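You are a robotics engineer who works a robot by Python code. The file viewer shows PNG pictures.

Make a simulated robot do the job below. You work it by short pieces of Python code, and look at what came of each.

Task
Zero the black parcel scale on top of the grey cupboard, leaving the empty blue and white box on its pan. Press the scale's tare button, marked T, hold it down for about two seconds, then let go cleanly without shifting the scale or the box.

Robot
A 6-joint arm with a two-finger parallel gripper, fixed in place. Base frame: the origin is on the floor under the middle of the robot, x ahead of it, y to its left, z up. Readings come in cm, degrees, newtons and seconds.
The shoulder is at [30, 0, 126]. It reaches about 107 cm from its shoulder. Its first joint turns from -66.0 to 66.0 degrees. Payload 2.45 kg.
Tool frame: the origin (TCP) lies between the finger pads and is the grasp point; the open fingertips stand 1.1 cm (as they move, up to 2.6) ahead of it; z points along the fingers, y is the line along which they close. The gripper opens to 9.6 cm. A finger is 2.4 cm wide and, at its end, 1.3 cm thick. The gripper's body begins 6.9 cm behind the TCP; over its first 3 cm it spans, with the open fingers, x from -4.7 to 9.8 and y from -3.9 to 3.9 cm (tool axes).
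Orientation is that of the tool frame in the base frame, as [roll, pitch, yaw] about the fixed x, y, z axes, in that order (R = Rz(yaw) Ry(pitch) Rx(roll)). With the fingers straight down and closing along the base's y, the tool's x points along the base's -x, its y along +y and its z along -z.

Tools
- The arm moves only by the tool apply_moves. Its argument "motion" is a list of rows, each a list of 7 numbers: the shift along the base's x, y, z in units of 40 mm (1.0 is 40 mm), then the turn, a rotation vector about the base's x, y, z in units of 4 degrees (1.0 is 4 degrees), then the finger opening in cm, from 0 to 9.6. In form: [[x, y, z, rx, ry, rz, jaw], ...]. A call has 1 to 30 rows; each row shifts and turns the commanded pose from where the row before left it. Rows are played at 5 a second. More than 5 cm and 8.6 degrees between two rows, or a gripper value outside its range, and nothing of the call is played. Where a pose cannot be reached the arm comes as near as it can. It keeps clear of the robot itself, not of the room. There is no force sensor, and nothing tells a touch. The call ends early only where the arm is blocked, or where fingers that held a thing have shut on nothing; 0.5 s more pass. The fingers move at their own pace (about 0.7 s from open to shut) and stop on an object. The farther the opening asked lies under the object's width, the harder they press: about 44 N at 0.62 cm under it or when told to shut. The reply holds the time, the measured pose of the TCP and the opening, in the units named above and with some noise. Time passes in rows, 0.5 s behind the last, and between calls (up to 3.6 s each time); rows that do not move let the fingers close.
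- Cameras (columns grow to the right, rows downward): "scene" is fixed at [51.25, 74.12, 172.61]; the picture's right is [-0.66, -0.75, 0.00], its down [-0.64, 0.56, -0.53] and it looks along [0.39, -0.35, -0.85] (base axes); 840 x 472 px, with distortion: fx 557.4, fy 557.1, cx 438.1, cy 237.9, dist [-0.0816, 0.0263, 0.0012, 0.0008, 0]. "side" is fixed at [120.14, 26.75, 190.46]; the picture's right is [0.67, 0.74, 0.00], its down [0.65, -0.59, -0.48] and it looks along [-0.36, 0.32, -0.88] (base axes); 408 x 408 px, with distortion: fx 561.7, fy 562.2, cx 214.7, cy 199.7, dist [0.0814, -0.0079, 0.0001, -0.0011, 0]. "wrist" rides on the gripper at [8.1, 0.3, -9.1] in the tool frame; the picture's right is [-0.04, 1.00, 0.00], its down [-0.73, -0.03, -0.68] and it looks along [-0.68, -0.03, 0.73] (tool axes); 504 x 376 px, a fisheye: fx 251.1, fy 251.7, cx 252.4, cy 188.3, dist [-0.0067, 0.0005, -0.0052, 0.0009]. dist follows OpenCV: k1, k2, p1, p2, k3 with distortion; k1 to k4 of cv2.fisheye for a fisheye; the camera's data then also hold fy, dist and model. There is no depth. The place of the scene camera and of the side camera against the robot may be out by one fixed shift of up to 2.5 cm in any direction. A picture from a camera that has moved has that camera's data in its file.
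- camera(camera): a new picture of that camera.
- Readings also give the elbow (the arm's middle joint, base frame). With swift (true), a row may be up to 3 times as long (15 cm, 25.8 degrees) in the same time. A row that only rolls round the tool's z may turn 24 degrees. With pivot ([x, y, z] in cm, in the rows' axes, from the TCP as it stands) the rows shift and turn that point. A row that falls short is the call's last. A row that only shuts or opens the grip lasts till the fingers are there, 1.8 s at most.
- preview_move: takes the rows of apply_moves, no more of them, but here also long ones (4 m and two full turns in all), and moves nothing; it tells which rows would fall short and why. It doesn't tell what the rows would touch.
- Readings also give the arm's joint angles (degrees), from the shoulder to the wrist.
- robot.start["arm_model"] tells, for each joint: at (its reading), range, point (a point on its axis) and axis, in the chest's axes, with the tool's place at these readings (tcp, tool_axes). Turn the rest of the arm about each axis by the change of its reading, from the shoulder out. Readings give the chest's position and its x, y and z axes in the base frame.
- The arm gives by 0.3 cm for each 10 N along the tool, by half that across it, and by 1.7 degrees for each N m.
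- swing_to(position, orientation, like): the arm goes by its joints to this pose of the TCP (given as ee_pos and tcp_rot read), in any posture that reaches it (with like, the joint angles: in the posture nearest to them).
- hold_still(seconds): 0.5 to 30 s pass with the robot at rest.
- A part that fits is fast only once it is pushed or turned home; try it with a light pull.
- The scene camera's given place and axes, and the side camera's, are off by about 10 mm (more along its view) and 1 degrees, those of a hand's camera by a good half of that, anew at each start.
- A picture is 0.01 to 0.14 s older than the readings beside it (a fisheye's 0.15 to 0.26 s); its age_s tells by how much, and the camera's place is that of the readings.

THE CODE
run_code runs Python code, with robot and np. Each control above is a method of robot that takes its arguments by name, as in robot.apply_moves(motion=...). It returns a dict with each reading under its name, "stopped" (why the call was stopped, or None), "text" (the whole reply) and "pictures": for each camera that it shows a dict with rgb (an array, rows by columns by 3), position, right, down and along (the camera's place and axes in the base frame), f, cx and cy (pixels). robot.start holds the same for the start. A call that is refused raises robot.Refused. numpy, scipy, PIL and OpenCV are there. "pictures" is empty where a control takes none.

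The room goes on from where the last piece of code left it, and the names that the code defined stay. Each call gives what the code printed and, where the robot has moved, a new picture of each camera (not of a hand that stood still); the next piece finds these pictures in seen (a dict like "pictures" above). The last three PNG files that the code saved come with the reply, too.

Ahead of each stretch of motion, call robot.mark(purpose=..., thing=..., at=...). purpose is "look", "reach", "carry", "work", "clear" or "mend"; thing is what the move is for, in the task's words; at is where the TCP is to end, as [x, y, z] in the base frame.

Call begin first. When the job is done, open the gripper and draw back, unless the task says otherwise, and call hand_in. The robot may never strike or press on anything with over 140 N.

Request:
begin()

```text
The code runs in /workdir/runs/start0.
t: 0.0
ee_pos: [97.83, -25.32, 88.44]
tcp_rot: [179.9, -0.1, 180.0]
opening: 9.62
joint angles: [20.5, 45.6, 0.0, 69.4, 0.0, -115.0, -20.5]
elbow: [62.35, -12.09, 97.69]
chest position: [30.22, -0.03, 125.93]
chest axes: [[1.0, 0.0, -0.002], [0.0, 1.0, 0.0003], [0.002, -0.0003, 1.0]]
at 0 s; pictures: scene, wrist, side
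```

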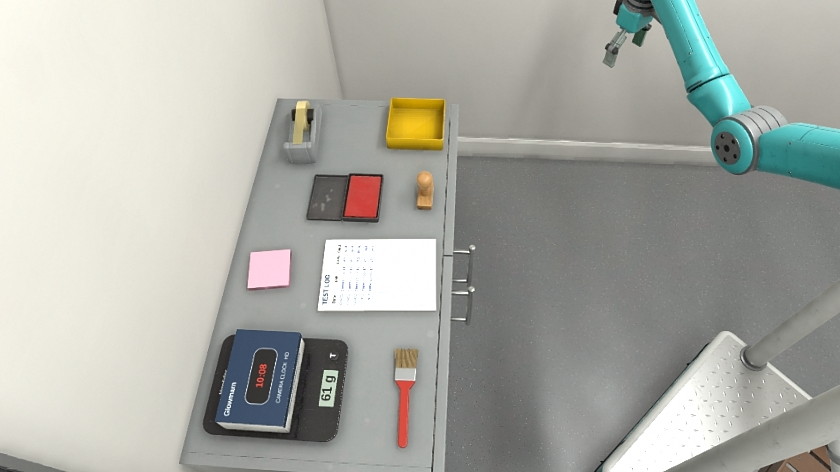

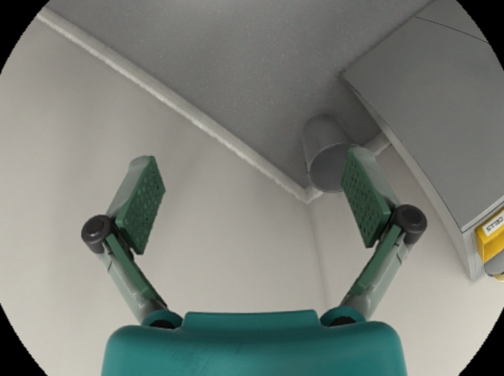

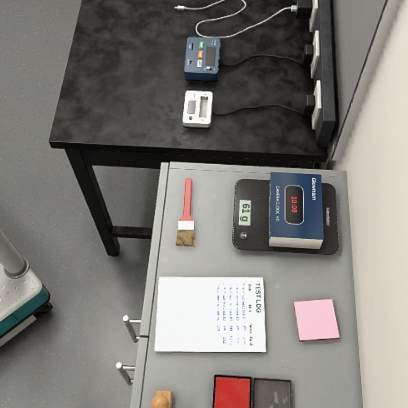

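```python
import cv2, json
from PIL import Image
print({k:v for k,v in robot.start.items() if k not in ('pictures',)})
P=robot.start['pictures']
for k,p in P.items():
    print(k,{a:b for a,b in p.items() if a!='rgb'})
def crop(p,x0,y0,x1,y1,s,name):
    im=Image.fromarray(np.asarray(p['rgb']).astype(np.uint8)).crop((x0,y0,x1,y1)).resize(((x1-x0)*s,(y1-y0)*s),Image.BICUBIC)
    im.save(name)
crop(P['scene'],190,315,370,455,6,'a.png')
crop(P['side'],220,160,350,270,8,'b.png')
```

```text
{'stopped': None, 'text': 't: 0.0\nee_pos: [97.83, -25.32, 88.44]\ntcp_rot: [179.9, -0.1, 180.0]\nopening: 9.62\njoint angles: [20.5, 45.6, 0.0, 69.4, 0.0, -115.0, -20.5]\nelbow: [62.35, -12.09, 97.69]\nchest position: [30.22, -0.03, 125.93]\nchest axes: [[1.0, 0.0, -0.002], [0.0, 1.0, 0.0003], [0.002, -0.0003, 1.0]]', 't': 0.0, 'ee_pos': [97.83, -25.32, 88.44], 'tcp_rot': [179.9, -0.1, 180.0], 'opening': 9.62, 'joint angles': [20.5, 45.6, 0.0, 69.4, 0.0, -115.0, -20.5], 'elbow': [62.35, -12.09, 97.69], 'chest position': [30.22, -0.03, 125.93], 'chest axes': [[1.0, 0.0, -0.002], [0.0, 1.0, 0.0003], [0.002, -0.0003, 1.0]], 'arm_model': {'at': [20.54, 45.59, 0.0, 69.44, 0.02, -114.97, -20.53], 'range': [[-64.0, 64.0], [-84.0, 124.0], [0.0, 0.0], [2.0, 147.0], [-164.0, 164.0], [-115.0, 115.0], [-172.0, 172.0]], 'point': [[-0.28, 0.04, 10.1], [-0.26, 0.04, 0.1], [8.7, -3.31, -9.23], [32.27, -12.13, -28.06], [44.62, -16.76, -26.41], [67.37, -25.29, -15.0], [67.39, -25.29, -22.0]], 'axis': [[0.002, -0.0003, -1.0], [-0.3508, -0.9364, -0.0004], [0.0, 0.0, 0.0], [-0.3508, -0.9364, -0.0004], [0.8477, -0.3178, 0.4249], [-0.3507, -0.9365, -0.0007], [0.0031, -0.0004, -1.0]], 'slides': [False, False, False, False, False, False, False], 'tcp': [67.44, -25.3, -37.16], 'tool_axes': [[-1.0, 0.0, -0.0031],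 [0.0, 1.0, -0.0004], [0.0031, -0.0004, -1.0]]}}
scene {'position': array([ 51.25,  74.12, 172.61]), 'right': array([-0.6623, -0.7492,  0.    ]), 'down': array([-0.6373,  0.5634, -0.5257]), 'along': array([ 0.3939, -0.3482, -0.8507]), 'f': 557.4, 'cx': 438.1, 'cy': 237.9, 'fy': 557.1, 'dist': array([-0.0816,  0.0263,  0.0012,  0.0008,  0.    ]), 'model': 'radial', 'age_s': 0.069}
wrist {'position': array([ 89.66, -24.99,  97.54]), 'right': array([4.000e-02, 9.992e-01, 4.000e-04]), 'down': array([ 0.7341, -0.0297,  0.6783]), 'along': array([ 0.6778, -0.0268, -0.7347]), 'f': 251.1, 'cx': 252.4, 'cy': 188.3, 'fy': 251.7, 'dist': array([-0.0067,  0.0005, -0.0052,  0.0009]), 'model': 'fisheye', 'age_s': 0.176}
side {'position': array([120.14,  26.75, 190.46]), 'right': array([0.673 , 0.7396, 0.    ]), 'down': array([ 0.6478, -0.5894, -0.4827]), 'along': array([-0.357 ,  0.3249, -0.8758]), 'f': 561.7, 'cx': 214.7, 'cy': 199.7, 'fy': 562.2, 'dist': array([ 0.0814, -0.0079,  0.0001, -0.0011,  0.    ]), 'model': 'radial', 'age_s': 0.085}
at 0 s; pictures: a.png, b.png
```

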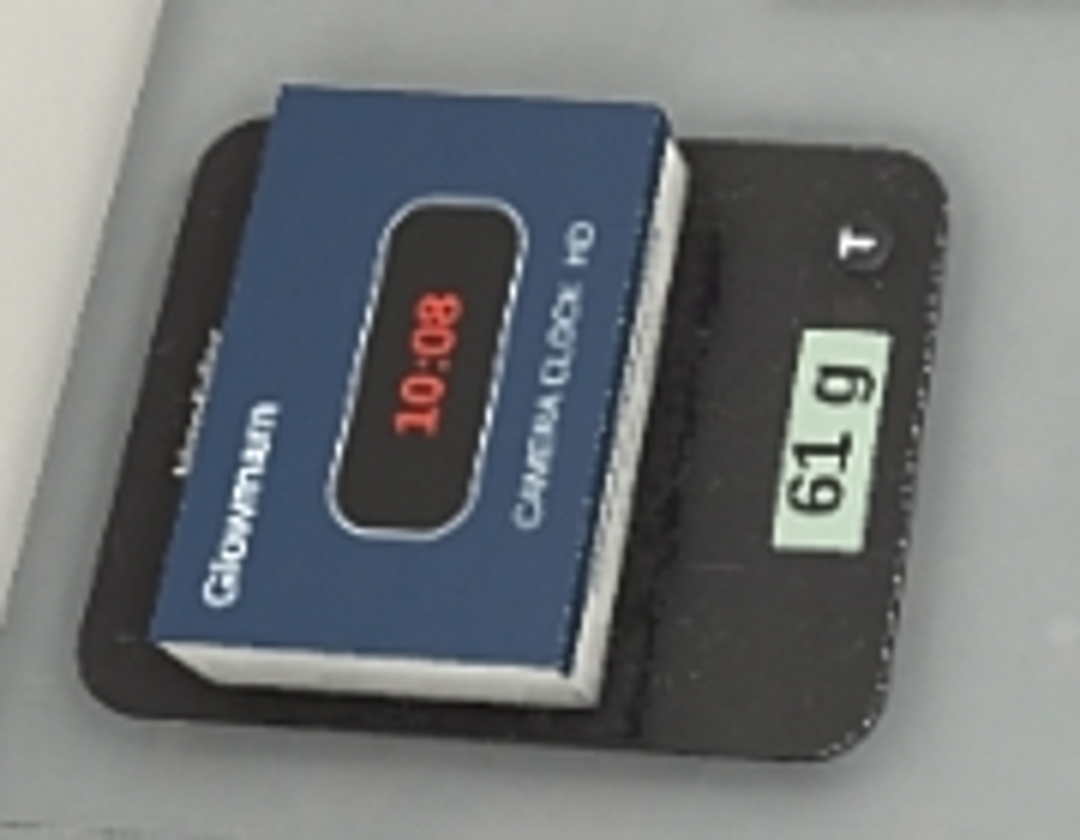

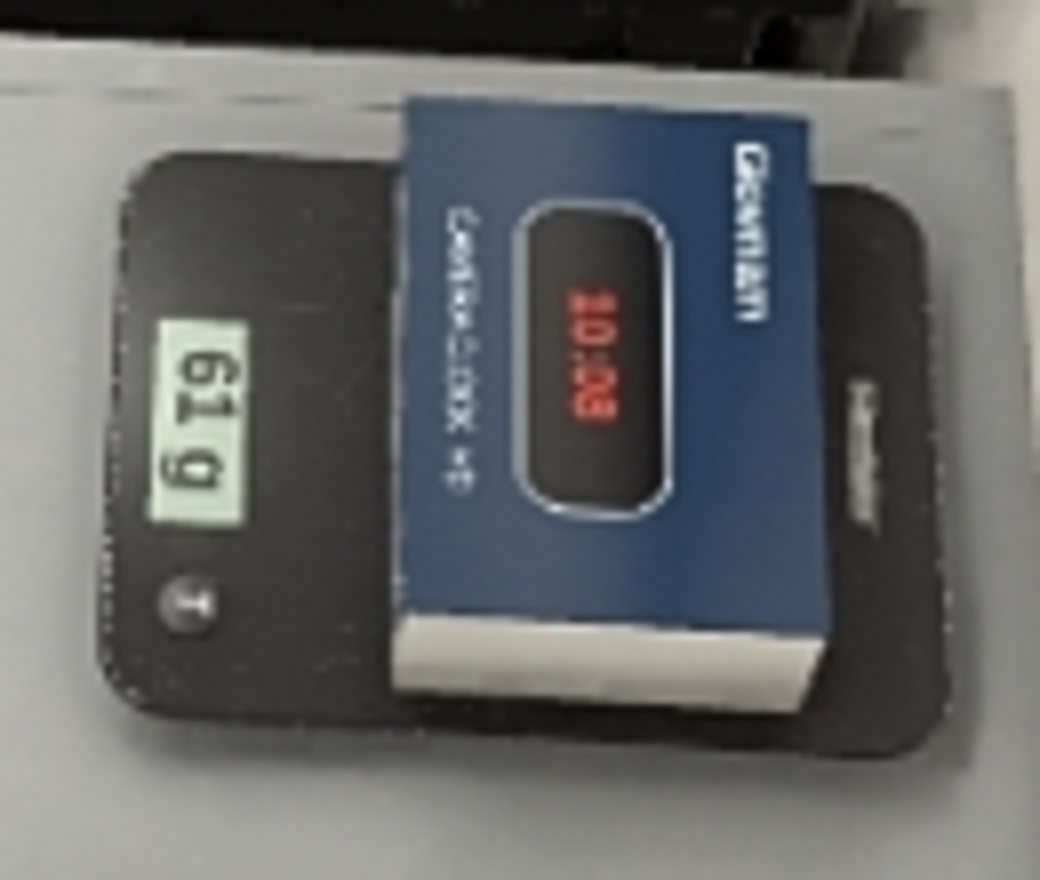

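```python
def ray(p,u,v):
    K=np.array([[p['f'],0,p['cx']],[0,p['fy'],p['cy']],[0,0,1.]])
    pt=np.array([[[u,v]]],float)
    if p['model']=='fisheye': n=cv2.fisheye.undistortPoints(pt,K,np.array(p['dist'],float))[0,0]
    else: n=cv2.undistortPoints(pt,K,np.array(p['dist'],float))[0,0]
    d=p['right']*n[0]+p['down']*n[1]+p['along']
    return np.array(p['position'],float),d/np.linalg.norm(d)
def proj(p,X):
    X=np.atleast_2d(np.array(X,float))-p['position']
    C=np.stack([X@p['right'],X@p['down'],X@p['along']],1)
    K=np.array([[p['f'],0,p['cx']],[0,p['fy'],p['cy']],[0,0,1.]])
    if p['model']=='fisheye': return cv2.fisheye.projectPoints(C[None],np.zeros(3),np.zeros(3),K,np.array(p['dist'],float))[0].reshape(-1,2)
    return cv2.projectPoints(C,np.zeros(3),np.zeros(3),K,np.array(p['dist'],float))[0].reshape(-1,2)
def tri(rs):
    A=np.zeros((3,3));b=np.zeros(3)
    for o,d in rs:
        M=np.eye(3)-np.outer(d,d);A+=M;b+=M@o
    X=np.linalg.solve(A,b)
    return X,[np.linalg.norm(np.cross(X-o,d)) for o,d in rs]
sc=lambda X,Y:(190+X/6-.5,315+Y/6-.5)
sd=lambda X,Y:(220+X/8-.5,160+Y/8-.5)
pts={'T':(sc(862,243),sd(188,604)),
'd_gTop':(sc(805,329),sd(245,525)),'d_gBot':(sc(892,333),sd(149,520)),'d_6Top':(sc(773,548),sd(249,321)),'d_6Bot':(sc(862,552),sd(158,318)),
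'box1':(sc(282,85),sd(829,635)),'box2':(sc(664,104),sd(402,613)),'box3':(sc(570,674),sd(405,97)),'box4':(sc(152,641),sd(812,118)),
'boxb2':(sc(688,160),sd(393,688)),
'pap1':((326,239),(266,352)),'pap2':((436,239),(155,351)),'pap3':((436,310),(159,277)),'pap4':((318,310),(262,277))}
W={}
for k,(a,b) in pts.items():
    X,e=tri([ray(P['scene'],*a),ray(P['side'],*b)]);W[k]=X;print(k,X.round(2),np.round(e,2))
print(proj(P['scene'],[[97.83,-25.32-4.8,87.34],[97.83,-25.32+4.8,87.34]]))
crop(P['scene'],580,0,680,80,10,'a.png')
crop(P['wrist'],0,0,504,376,2,'b.png')
```

```text
T [86.85 65.67 83.01] [0.41 0.41]
d_gTop [86.04 68.41 82.72] [0.3 0.3]
d_gBot [84.28 66.62 82.85] [0.35 0.35]
d_6Top [81.65 72.7  82.84] [0.22 0.22]
d_6Bot [79.95 70.93 82.91] [0.26 0.26]
box1 [99.54 75.58 87.05] [0.36 0.36]
box2 [91.96 67.88 87.33] [0.32 0.32]
box3 [81.02 78.63 87.19] [0.08 0.08]
box4 [88.77 86.34 86.99] [0.09 0.09]
boxb2 [92.16 67.97 82.95] [0.39 0.39]
pap1 [107.28  52.62  81.34] [0.63 0.63]
pap2 [92.98 36.92 81.92] [0.64 0.64]
pap3 [81.91 46.84 82.03] [0.51 0.51]
pap4 [95.95 62.56 81.63] [0.5 0.5]
[[641.27122616  50.83939252]
 [615.68320182  68.93991809]]
at 0 s; pictures: a.png, b.png
```

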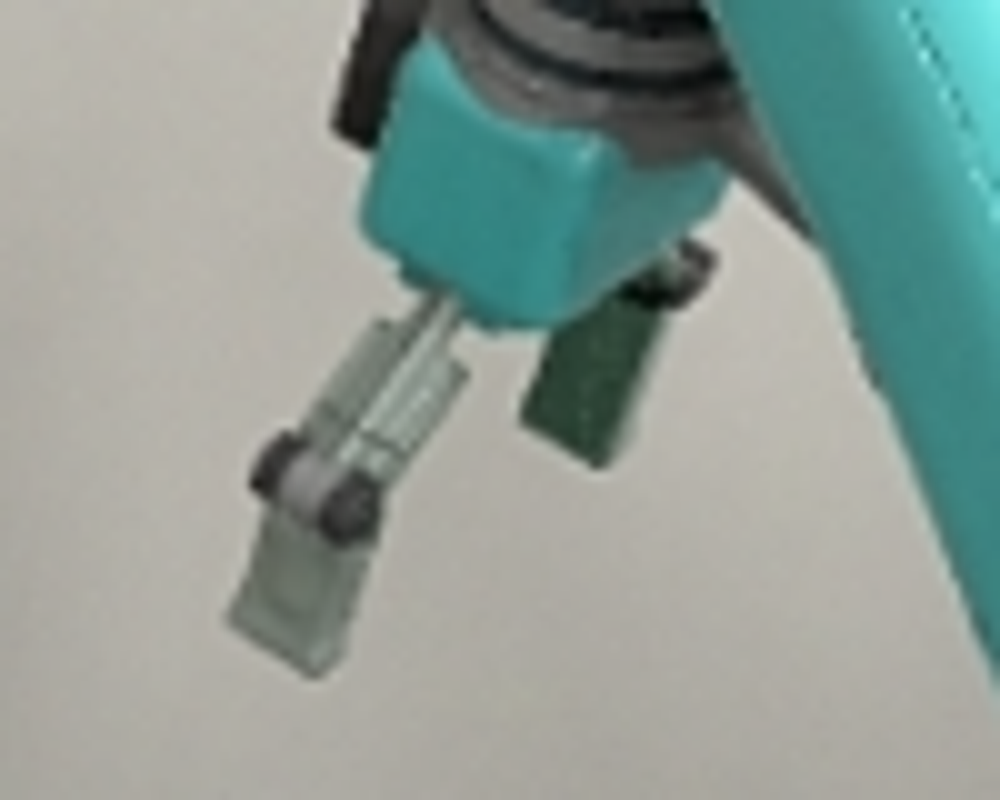

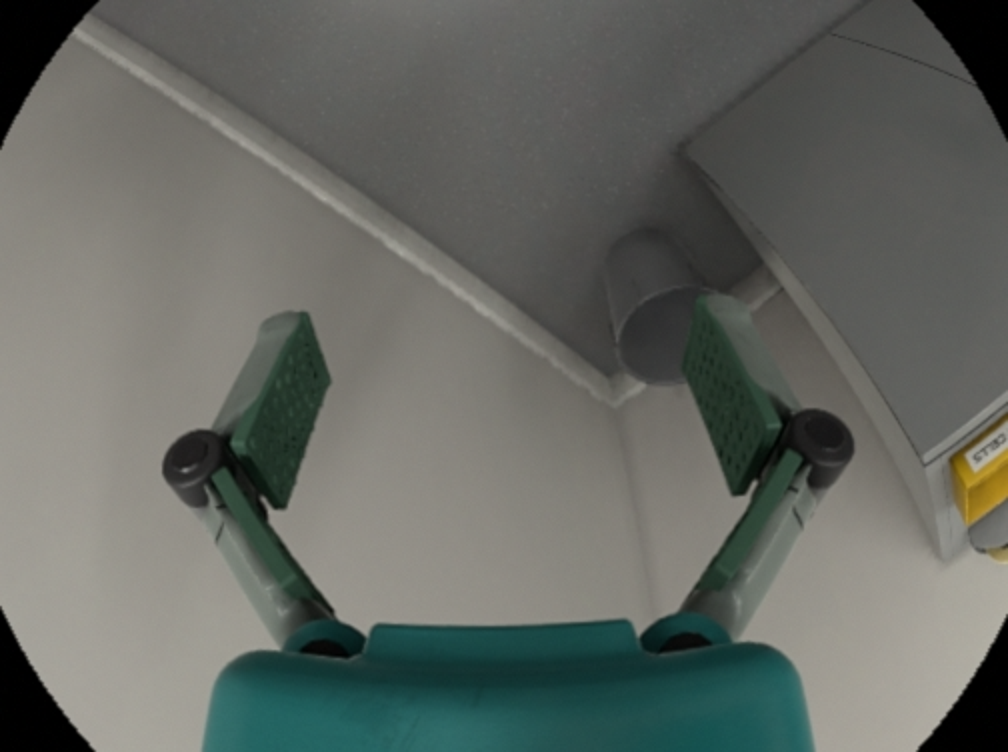

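```python
from scipy.spatial.transform import Rotation as Ro
def Rof(r): return Ro.from_euler('xyz',r['tcp_rot'],degrees=True)
R0=Ro.from_matrix(np.diag([-1.,1,-1]))
Rt=Ro.from_euler('z',47,degrees=True)*Ro.from_euler('y',-22,degrees=True)*R0
edge=np.array([1.0,0,2.6])
p0=np.array(robot.start['ee_pos']);Rs=Rof(robot.start)
hover=W['T']+np.array([-1.5,-2.5,9.0])-Rt.apply(edge)
print(hover,Rt.as_euler('xyz',degrees=True))
N=26
v=np.ones(N);v[:4]=[.15,.4,.7,.9];v[-6:]=[.9,.75,.58,.4,.24,.1]
s=np.concatenate([[0],np.cumsum(v)/v.sum()])
c1=np.array([96,0,98.]);c2=np.array([87,45,102.])
t=np.linspace(0,1,400)[:,None]
B=(1-t)**3*p0+3*(1-t)**2*t*c1+3*(1-t)*t**2*c2+t**3*hover
L=np.concatenate([[0],np.cumsum(np.linalg.norm(np.diff(B,axis=0),axis=1))]);L/=L[-1]
ps=np.stack([np.interp(s,L,B[:,i]) for i in range(3)],1)
Rl=[Rs]+[Ro.from_euler('z',47*a,degrees=True)*Ro.from_euler('y',-22*(1-(1-min(1,a*1.6))**2),degrees=True)*R0 for a in s[1:]]
jaw=[max(0,9.6*(1-a*1.6)) for a in s[1:]]
jaw=[j if j>1.3 else 0 for j in jaw]
rows=[list((ps[i+1]-ps[i])/4)+list((Rl[i+1]*Rl[i].inv()).as_rotvec(degrees=True)/4)+[jaw[i]] for i in range(N)]
rows=[[float(x) for x in r] for r in rows]
print(np.round(ps,1));print(max(np.linalg.norm(r[:3])*4 for r in rows))
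print(robot.preview_move(motion=rows)['text'])
for n,uv in {'stamp':(425,203),'bin':(443,148),'brush':(406,360)}.items():
    o,d=ray(P['scene'],*uv);print(n,(o+d*(82-o[2])/d[2]).round(1))
```

```text
[85.31327106 63.13448023 94.79902851] [-180.   22. -133.]
[[ 97.8 -25.3  88.4]
 [ 97.8 -24.7  88.7]
 [ 97.7 -23.1  89.2]
 [ 97.4 -20.3  90.2]
 [ 97.  -16.6  91.3]
 [ 96.5 -12.4  92.4]
 [ 96.   -8.3  93.4]
 [ 95.4  -4.1  94.3]
 [ 94.9   0.1  95.1]
 [ 94.2   4.3  95.8]
 [ 93.6   8.5  96.5]
 [ 92.9  12.7  97. ]
 [ 92.3  16.9  97.5]
 [ 91.6  21.1  97.9]
 [ 90.9  25.4  98.2]
 [ 90.2  29.6  98.4]
 [ 89.5  33.9  98.5]
 [ 88.8  38.1  98.5]
 [ 88.2  42.3  98.3]
 [ 87.5  46.6  98.1]
 [ 86.9  50.8  97.7]
 [ 86.3  54.6  97.1]
 [ 85.9  57.7  96.4]
 [ 85.6  60.1  95.8]
 [ 85.4  61.8  95.3]
 [ 85.4  62.7  95. ]
 [ 85.3  63.1  94.8]]
4.301181635502791
would fall short: row 2, 3, 4, 5, 6, 7, 8, 9, 10, 11, 12, 13, 14, 15, 16, 17, 18 (row 2: joint 5 at its end (1 is at the shoulder); short by 1.0 cm and 1.0 degrees; another posture of the arm reaches the last pose)
stamp [101.   33.6  82. ]
bin [109.4  21.3  82. ]
brush [78.6 57.2 82. ]
at 0 s; pictures: scene, wrist, side
```

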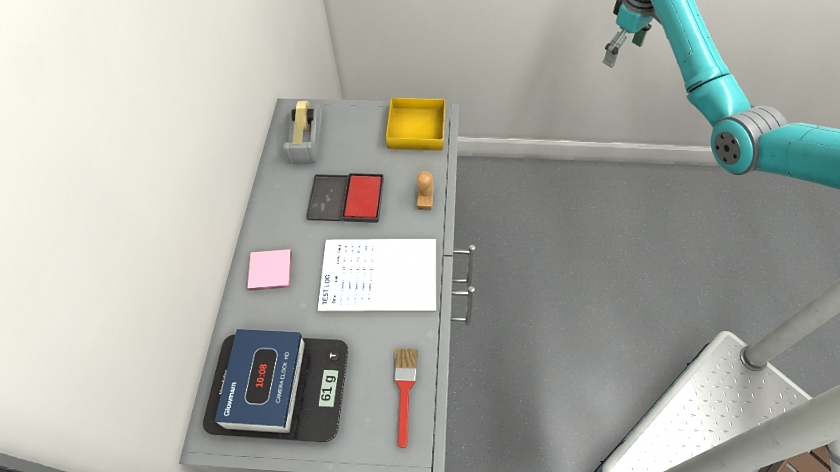

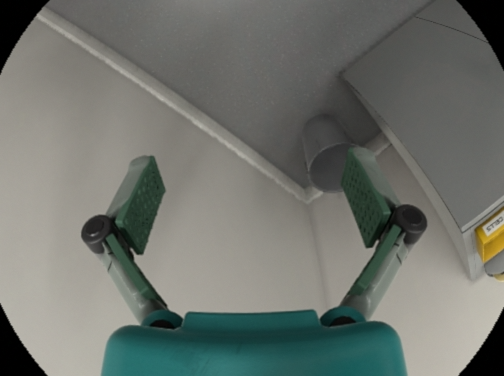

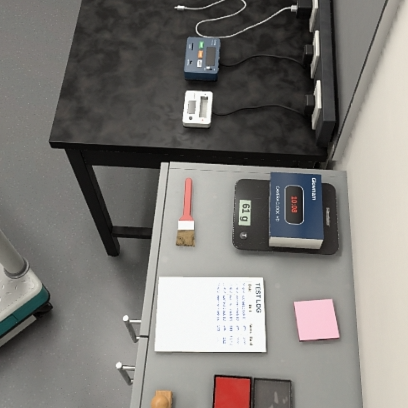

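```python
from scipy.optimize import least_squares
AM=robot.start['arm_model'];Cp=np.array(robot.start['chest position']);Ca=np.array(robot.start['chest axes']).T
def fk(q):
    R=np.eye(3);tt=np.zeros(3)
    for i in range(7):
        ax=np.array(AM['axis'][i])
        if not ax.any(): continue
        Ri=Ro.from_rotvec(ax/np.linalg.norm(ax)*np.radians(q[i]-AM['at'][i])).as_matrix();pt=np.array(AM['point'][i])
        tt=tt+R@(pt-Ri@pt);R=R@Ri
    return Cp+Ca@(R@np.array(AM['tcp'])+tt),Ro.from_matrix(Ca@R@np.array(AM['tool_axes']).T)
def ik(p,R,q0):
    def f(q):
        a,b=fk(q);return np.r_[a-p,(b*R.inv()).as_rotvec(degrees=True),q[2]]
    r=least_squares(f,q0);return r.x,r.cost
q0=np.array(AM['at']);print(fk(q0)[0])
q1,c=ik(hover,Rt,[-47,45,0,50,0,-70,0]);print(q1.round(1),c)
print(ik(W['T']-Rt.apply(edge),Rt,q1))
ps=[];Rl=[]
for a in s:
    b=np.full(7,1-(1-a)**1.5);b[0]=a;b[6]=a;b[4]=a
    p,R=fk(q0+(q1-q0)*b);ps.append(p);Rl.append(R)
ps=np.array(ps);print(ps.round(1));print(np.linalg.norm(np.diff(ps,axis=0),axis=1).max())
```

```text
[ 97.58568  -25.318852  88.62753 ]
[-48.9  53.1   0.   61.6  -0.7 -92.7   1.8] 3.94756757230159e-28
(array([-4.93166488e+01,  5.52155242e+01,  7.14750639e-20,  4.41106741e+01,
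       -8.88442725e-01, -7.73449749e+01,  2.34539174e+00]), np.float64(3.4626499482575195e-18))
[[ 97.6 -25.3  88.6]
 [ 97.9 -24.8  88.7]
 [ 98.8 -23.3  88.8]
 [100.2 -20.7  89. ]
 [102.  -17.2  89.3]
 [103.6 -13.2  89.6]
 [105.   -9.1  90. ]
 [106.2  -4.8  90.3]
 [107.1  -0.5  90.7]
 [107.7   4.   91. ]
 [108.    8.5  91.4]
 [108.   13.   91.7]
 [107.7  17.6  92.1]
 [107.1  22.2  92.4]
 [106.2  26.8  92.7]
 [105.1  31.3  93. ]
 [103.6  35.7  93.4]
 [101.8  40.1  93.6]
 [ 99.7  44.4  93.9]
 [ 97.4  48.5  94.2]
 [ 94.7  52.5  94.4]
 [ 92.1  55.9  94.6]
 [ 89.8  58.7  94.7]
 [ 87.9  60.7  94.7]
 [ 86.5  62.   94.8]
 [ 85.7  62.8  94.8]
 [ 85.3  63.1  94.8]]
4.780510182718114
at 0 s; pictures: none, as the robot has not moved
```

```python
c1=np.array([103,0,93.]);c2=np.array([92,45,104.])
B=(1-t)**3*p0+3*(1-t)**2*t*c1+3*(1-t)*t**2*c2+t**3*hover
L=np.concatenate([[0],np.cumsum(np.linalg.norm(np.diff(B,axis=0),axis=1))]);L/=L[-1]
ps=np.stack([np.interp(s,L,B[:,i]) for i in range(3)],1)
Rl=[Rs];q=q0
for p,a in zip(ps[1:],s[1:]):
    az=np.degrees(np.arctan2(p[1],p[0]-30));az+= (47-48.78)*a
    tilt=22*(1-(1-min(1,a*1.8))**2)+3*np.sin(np.pi*a)**2
    R=Ro.from_euler('z',az,degrees=True)*Ro.from_euler('y',-tilt,degrees=True)*Ro.from_euler('z',20.5*(1-a),degrees=True)*R0
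    Rl.append(R);q,c=ik(p,R,q);print(p.round(1),round(tilt,1),q.round(1))
rows=[list((ps[i+1]-ps[i])/4)+list((Rl[i+1]*Rl[i].inv()).as_rotvec(degrees=True)/4)+[jaw[i]] for i in range(N)]
rows=[[float(x) for x in r] for r in rows]
print(robot.preview_move(motion=rows)['text'])
```

```text
[ 98.  -24.7  88.6] 0.6 [  20.    45.5    0.    69.6    0.  -114.5  -20.3]
[ 98.2 -23.   88.9] 2.0 [  18.6   44.4   -0.    72.    -0.  -114.4  -19.9]
[ 98.6 -20.1  89.4] 4.5 [  16.3   42.7    0.    76.    -0.  -114.2  -19.2]
[ 99.  -16.3  90.2] 7.6 [  13.3   40.7   -0.    80.8   -0.  -113.9  -18.2]
[ 99.2 -12.   91. ] 10.8 [ 9.800e+00  3.880e+01  0.000e+00  8.540e+01 -1.000e-01 -1.134e+02
 -1.720e+01]
[99.1 -7.8 91.8] 13.8 [ 6.400e+00  3.720e+01 -0.000e+00  8.940e+01 -1.000e-01 -1.128e+02
 -1.610e+01]
[99.  -3.5 92.6] 16.5 [ 2.900e+00  3.590e+01 -0.000e+00  9.280e+01 -1.000e-01 -1.122e+02
 -1.510e+01]
[98.7  0.7 93.4] 18.9 [  -0.7   35.     0.    95.5   -0.2 -111.5  -14.1]
[98.4  5.  94.2] 20.9 [  -4.2   34.4    0.    97.5   -0.3 -110.9  -13. ]
[97.9  9.2 94.9] 22.6 [  -7.8   34.1   -0.    98.9   -0.3 -110.4  -12. ]
[97.3 13.5 95.6] 23.8 [ -11.4   34.2    0.    99.6   -0.4 -110.   -10.9]
[96.7 17.7 96.2] 24.6 [ -15.    34.7   -0.    99.7   -0.4 -109.8   -9.9]
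[96.  21.9 96.8] 24.9 [ -18.5   35.5   -0.    99.1   -0.5 -109.6   -8.9]
[95.2 26.1 97.3] 24.8 [ -22.    36.6   -0.    97.7   -0.5 -109.6   -7.8]
[94.3 30.4 97.8] 24.6 [ -25.4   38.    -0.    95.9   -0.5 -109.3   -6.8]
[93.4 34.6 98.1] 24.2 [ -28.7   39.6   -0.    93.5   -0.6 -108.9   -5.7]
[92.4 38.8 98.3] 23.8 [ -32.    41.3   -0.    90.6   -0.6 -108.1   -4.7]
[91.4 43.  98.4] 23.4 [ -35.2   43.1    0.    87.2   -0.6 -106.9   -3.6]
[90.3 47.2 98.3] 22.9 [ -38.2   45.     0.    83.2   -0.6 -105.3   -2.5]
[89.1 51.3 97.9] 22.5 [ -41.1   47.    -0.    78.7   -0.7 -103.2   -1.5]
[88.  55.  97.4] 22.3 [ -43.6   48.9    0.    74.1   -0.7 -100.7   -0.5]
[87.1 58.1 96.7] 22.1 [-45.7  50.4  -0.   69.9  -0.7 -98.2   0.3]
[86.3 60.3 96. ] 22.0 [-47.1  51.6  -0.   66.4  -0.7 -96.    1. ]
[85.8 61.9 95.4] 22.0 [-48.1  52.4   0.   63.8  -0.7 -94.3   1.4]
[85.4 62.8 95. ] 22.0 [-48.7  52.9   0.   62.2  -0.7 -93.2   1.7]
[85.3 63.1 94.8] 22.0 [-48.9  53.1  -0.   61.6  -0.7 -92.7   1.8]
every row is in reach
at 0 s; pictures: scene, wrist, side
```

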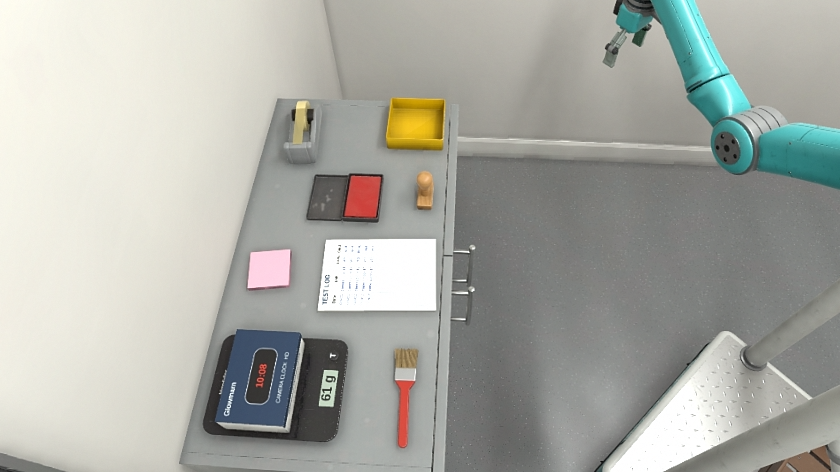

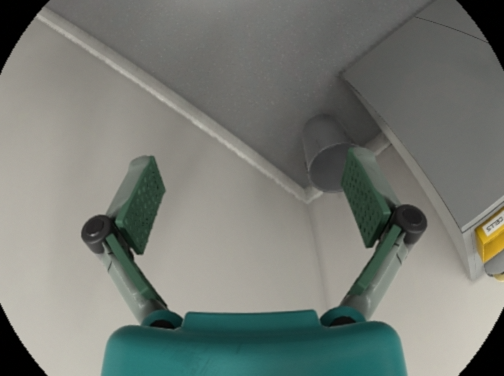

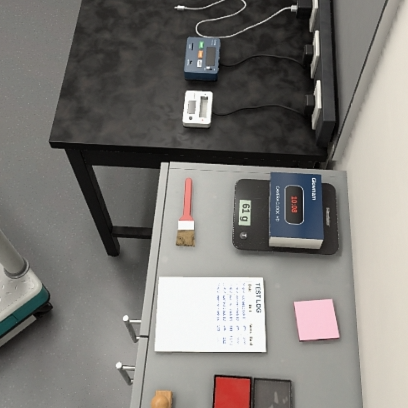

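```python
def avg(cam,n=6):
    ims=[]
    for i in range(n):
        r=robot.camera(camera=cam);p=r['pictures'][cam];ims.append(p['rgb'].astype(float))
    p=dict(p);p['rgb']=np.mean(ims,0);return p
S0={c:avg(c) for c in ['scene','side','wrist']}
robot.mark(purpose='reach',thing="the scale's tare button",at=[float(x) for x in hover])
r1=robot.apply_moves(motion=rows);print(r1['text'])
S1={c:avg(c) for c in ['scene','side','wrist']}
crop(S1['wrist'],132,30,372,230,5,'a.png')
crop(S1['scene'],240,280,420,455,6,'b.png')
crop(S1['side'],180,160,330,280,7,'c.png')
```

```text
t: 6.4
ee_pos: [85.12, 63.03, 94.53]
tcp_rot: [179.9, 22.1, -133.3]
opening: 0.0
joint angles: [-49.1, 52.4, 0.0, 63.1, -0.9, -93.2, 2.2]
elbow: [54.69, 28.25, 102.17]
joints allow a turn about the tool's z of: [170.0, -170.0]
chest position: [30.29, 0.29, 125.93]
chest axes: [[1.0, 0.0, -0.0019], [0.0, 1.0, -0.0011], [0.0019, 0.0011, 1.0]]
at 6 s; pictures: scene, wrist, side, a.png, b.png, c.png
```

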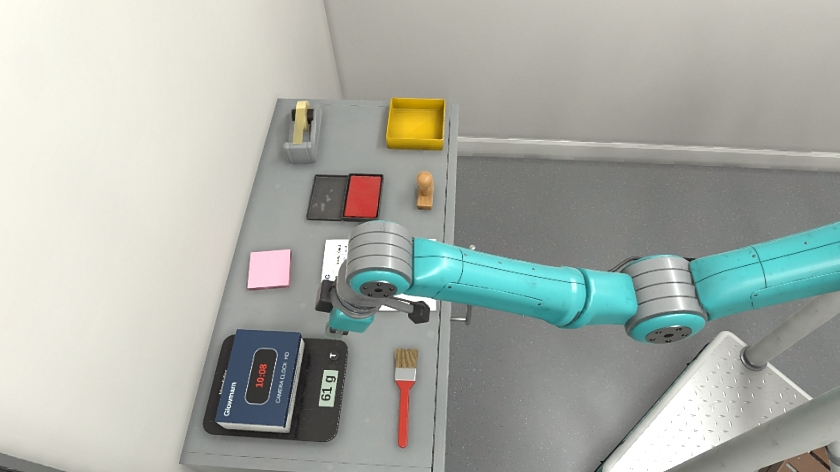

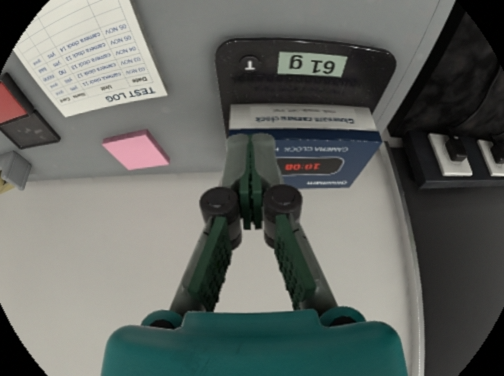

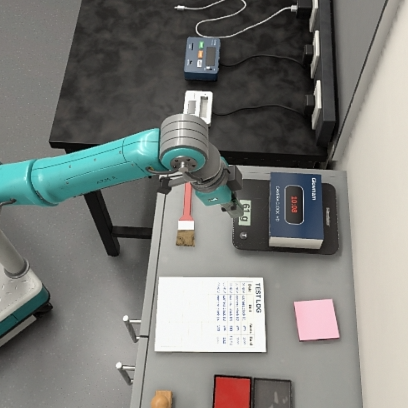

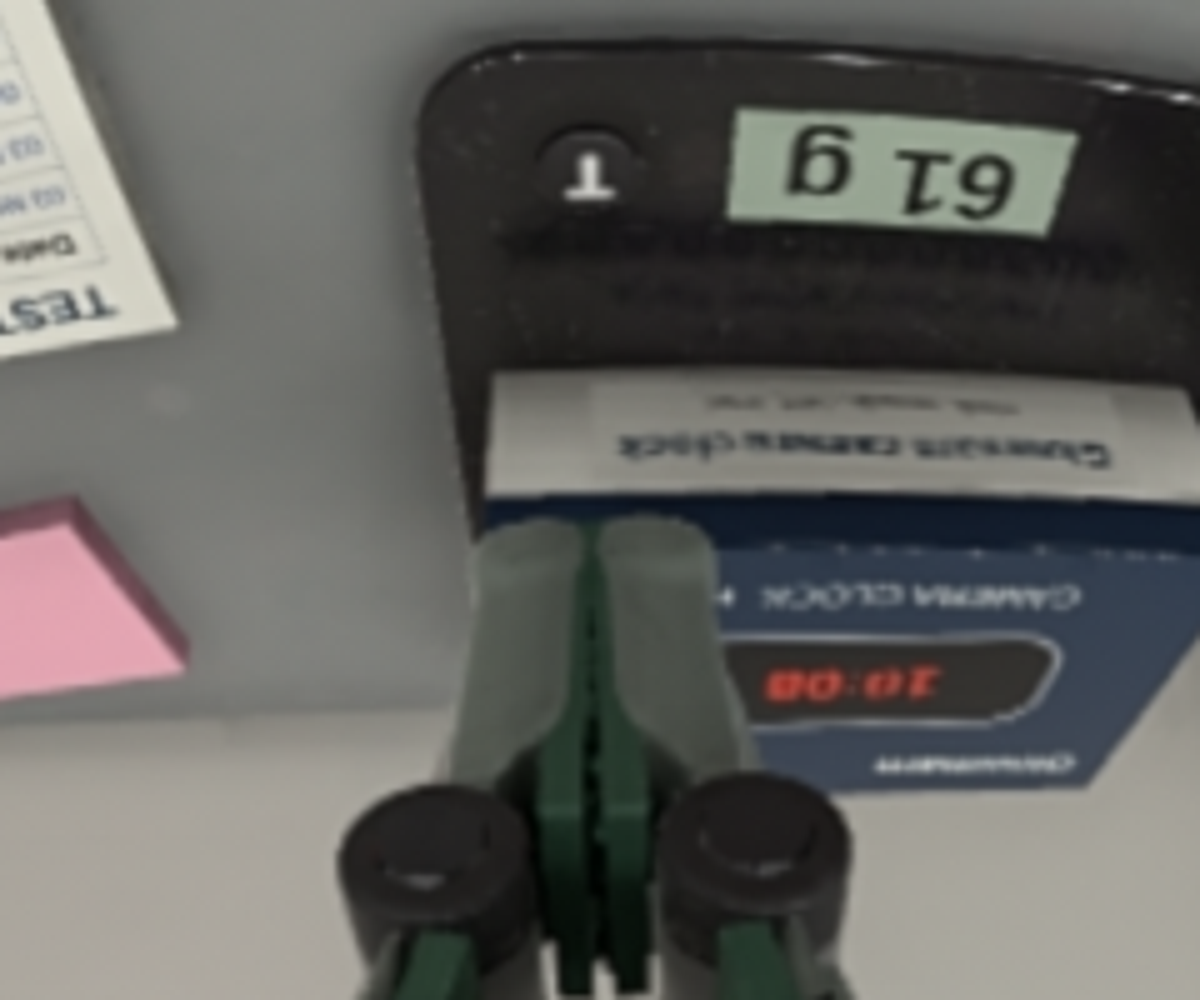

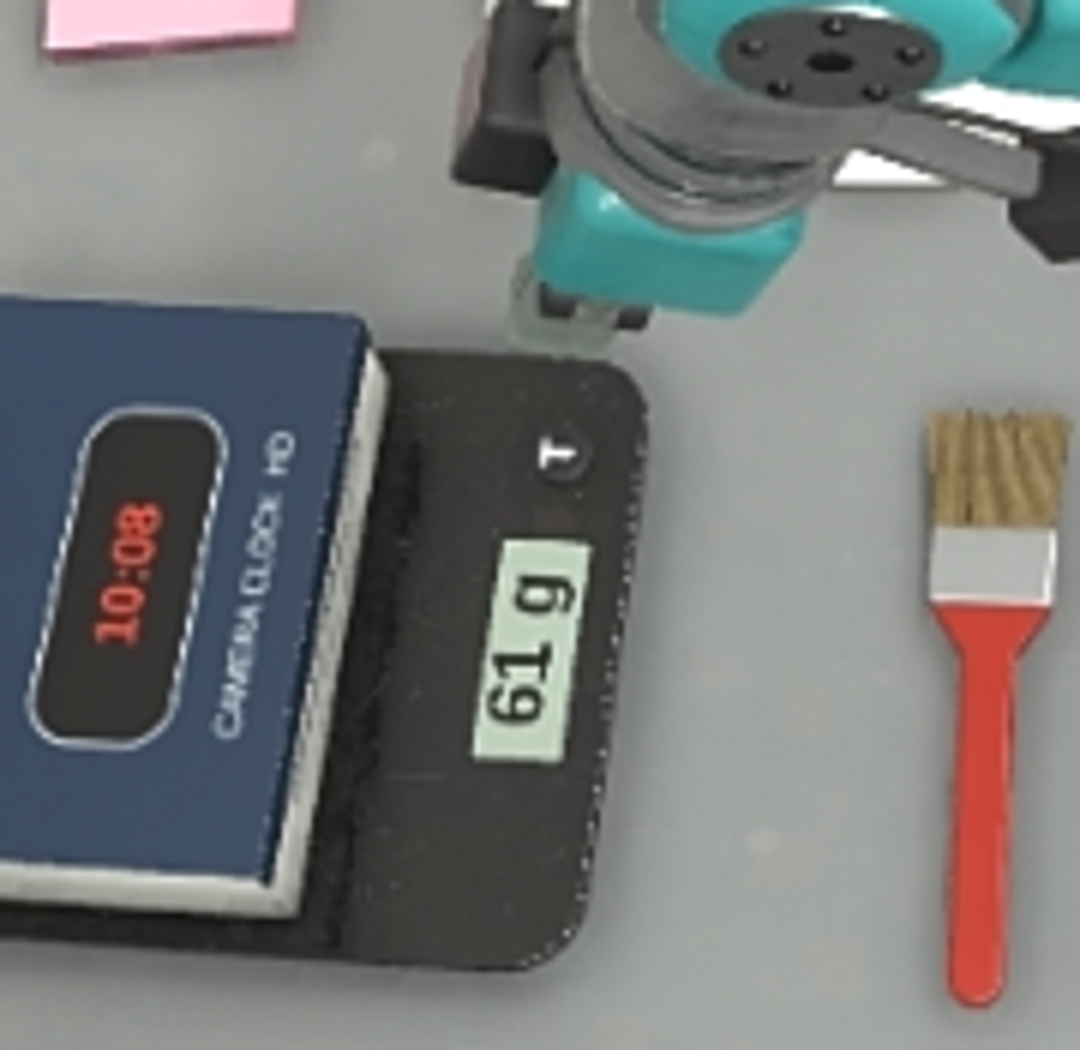

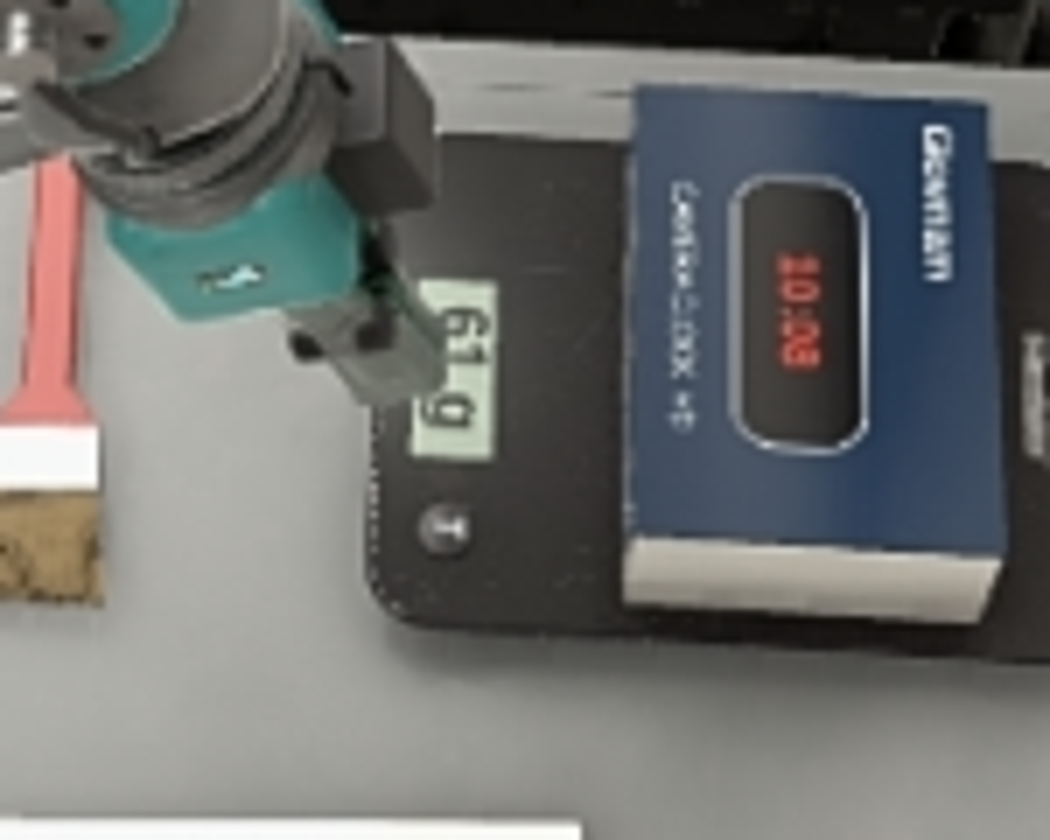

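```python
cmd_p=hover.copy();cmd_R=Rl[-1]
wr=lambda X,Y:(132+X/5-.5,30+Y/5-.5)
w1={'T':wr(590,178),'d_gTop':wr(726,219),'d_gBot':wr(737,108),'d_6Top':wr(1047,238),'d_6Bot':wr(1078,133),'boxb2':wr(494,373),'pap4':wr(178,326),'box4':wr(1088,786)}
def f(x): return np.concatenate([proj(S1['wrist'],W[k]+x)[0]-w1[k] for k in w1])
r=least_squares(f,np.zeros(3));print(r.x,r.fun.round(1));print('T',W['T']+r.x)
print({k:v for k,v in S1['wrist'].items() if k!='rgb'})
R1=Rof(r1);p1=np.array(r1['ee_pos'])
for e in [(1.2,0,2.6),(1.0,0,2.6),(1.2,1.3,2.6),(1.2,-1.3,2.6),(-1.2,-1.3,2.6),(-1.2,1.3,2.6)]:
    X=p1+R1.apply(e);print(e,X.round(2),((proj(S1['wrist'],X)[0]+.5-[132,30])*5).round(),((proj(S1['scene'],X-r.x)[0]+.5-[240,280])*6).round(),((proj(S1['side'],X-r.x)[0]+.5-[180,160])*7).round())
def crop2(p,x0,y0,x1,y1,s,name,lo=0,hi=255,g=1):
    a=np.asarray(p['rgb'],np.float32)[y0:y1,x0:x1]
    a=cv2.resize(a,None,fx=s,fy=s,interpolation=cv2.INTER_CUBIC)
    Image.fromarray((np.clip((a-lo)/(hi-lo),0,1)**g*255).astype(np.uint8)).save(name)
crop2(S1['wrist'],220,40,290,90,14,'a.png',15,90)
crop2(S1['wrist'],210,120,290,200,12,'b.png',15,150)
crop2(S1['wrist'],0,0,504,376,3,'c.png')
```

```text
[ 0.06103062 -1.0712548  -1.0761931 ] [-0.5 -1.5  0.2  0.2 -0.3  0.8  0.8  0.   0.7  1.1 -1.4  1.8  0.4 -1.1
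 -0.2 -1.9]
T [86.90621462 64.59744787 81.9375508 ]
{'position': array([77.47, 55.28, 99.87]), 'right': array([-0.7024,  0.7116,  0.0165]), 'down': array([0.3121, 0.287 , 0.9056]), 'along': array([ 0.6397,  0.6414, -0.4237]), 'f': 251.1, 'cx': 252.4, 'cy': 188.3, 'fy': 251.7, 'dist': array([-0.0067,  0.0005, -0.0052,  0.0009]), 'model': 'fisheye', 'age_s': 0.169}
(1.2, 0, 2.6) [85.03 62.94 91.67] [605. 525.] [612. 332.] [385. 368.]
(1.0, 0, 2.6) [85.15 63.07 91.74] [606. 541.] [605. 330.] [392. 367.]
(1.2, 1.3, 2.6) [84.08 63.83 91.67] [726. 522.] [606. 380.] [385. 327.]
(1.2, -1.3, 2.6) [85.97 62.04 91.67] [484. 530.] [618. 284.] [385. 409.]
(-1.2, -1.3, 2.6) [87.5  63.66 92.57] [504. 703.] [526. 267.] [466. 396.]
(-1.2, 1.3, 2.6) [85.6  65.45 92.57] [723. 697.] [513. 364.] [465. 313.]
at 6 s; pictures: a.png, b.png, c.png
```

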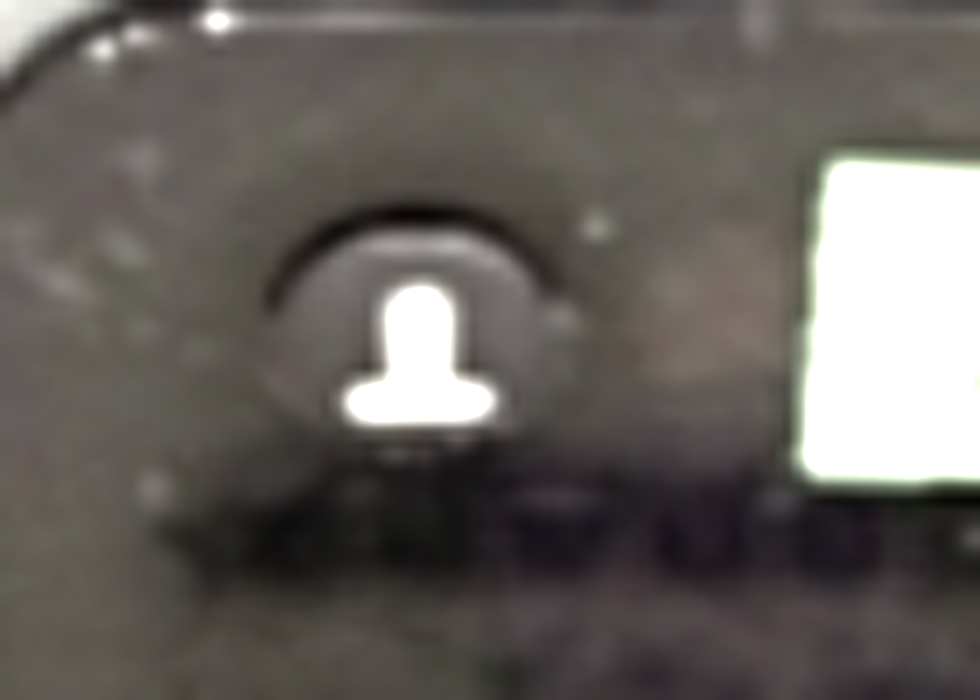

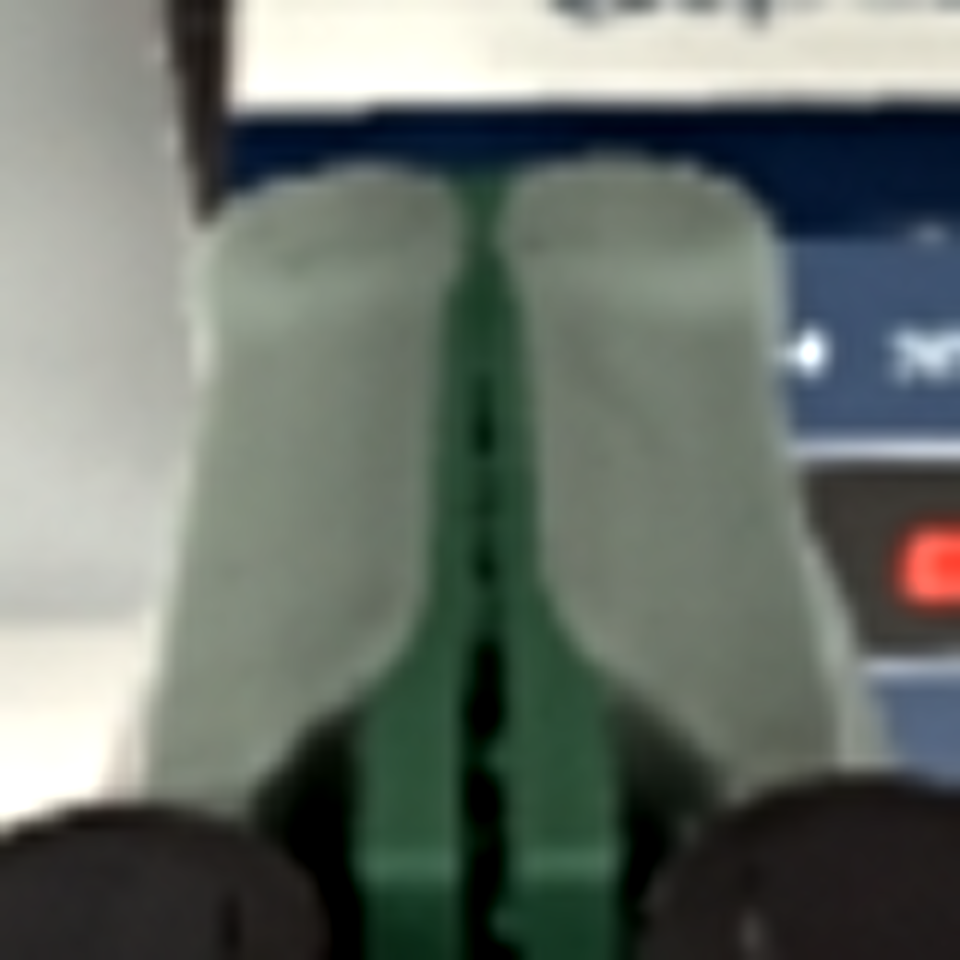

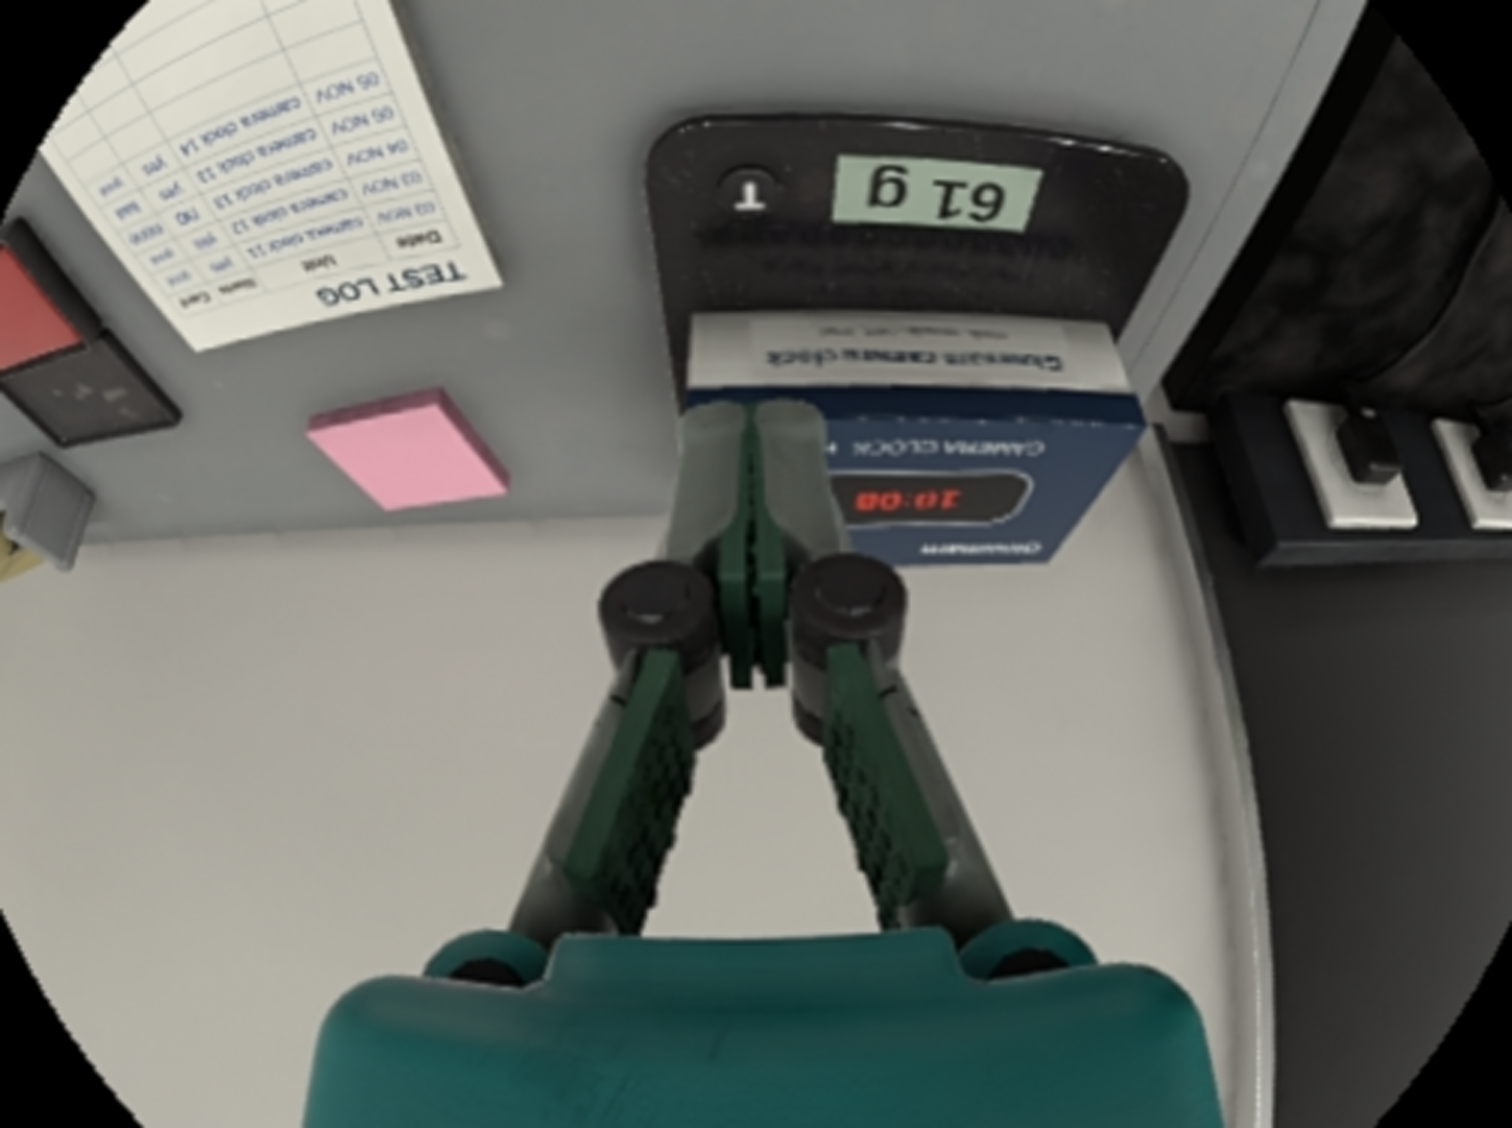

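```python
def line(d,prof,jaw=0.):
    prof=np.array(prof,float);prof/=prof.sum()
    return [[float(x) for x in np.array(d)*a/4]+[0.,0.,0.,jaw] for a in prof]
T=np.array([86.77,64.74,81.94]);edge=np.array([1.1,0,2.58])
goal=T+[0,0,2.0]-R1.apply(edge);print(goal)
robot.mark(purpose='reach',thing="the scale's tare button",at=[float(x) for x in goal])
r2=robot.apply_moves(motion=line(goal-p1,[1,2.5,3.5,3.5,2.5,1]));print(r2['text'])
S2={c:avg(c) for c in ['scene','side','wrist']}
crop2(S2['wrist'],172,60,412,260,5,'a.png',10,200,.7)
crop2(S2['scene'],290,320,370,410,12,'b.png',10,220,.8)
crop2(S2['side'],215,185,285,260,14,'c.png',10,220,.8)
```

```text
[86.80655603 64.77222651 86.74428692]
t: 8.0
ee_pos: [86.89, 64.74, 86.89]
tcp_rot: [179.9, 22.1, -133.3]
opening: 0.0
joint angles: [-48.9, 53.5, 0.0, 49.5, -0.8, -80.8, 2.2]
elbow: [54.95, 28.92, 102.89]
joints allow a turn about the tool's z of: [170.0, -170.0]
chest position: [30.29, 0.29, 125.93]
chest axes: [[1.0, 0.0, -0.0019], [0.0, 1.0, -0.0011], [0.0019, 0.0011, 1.0]]
at 8 s; pictures: scene, wrist, side, a.png, b.png, c.png
```

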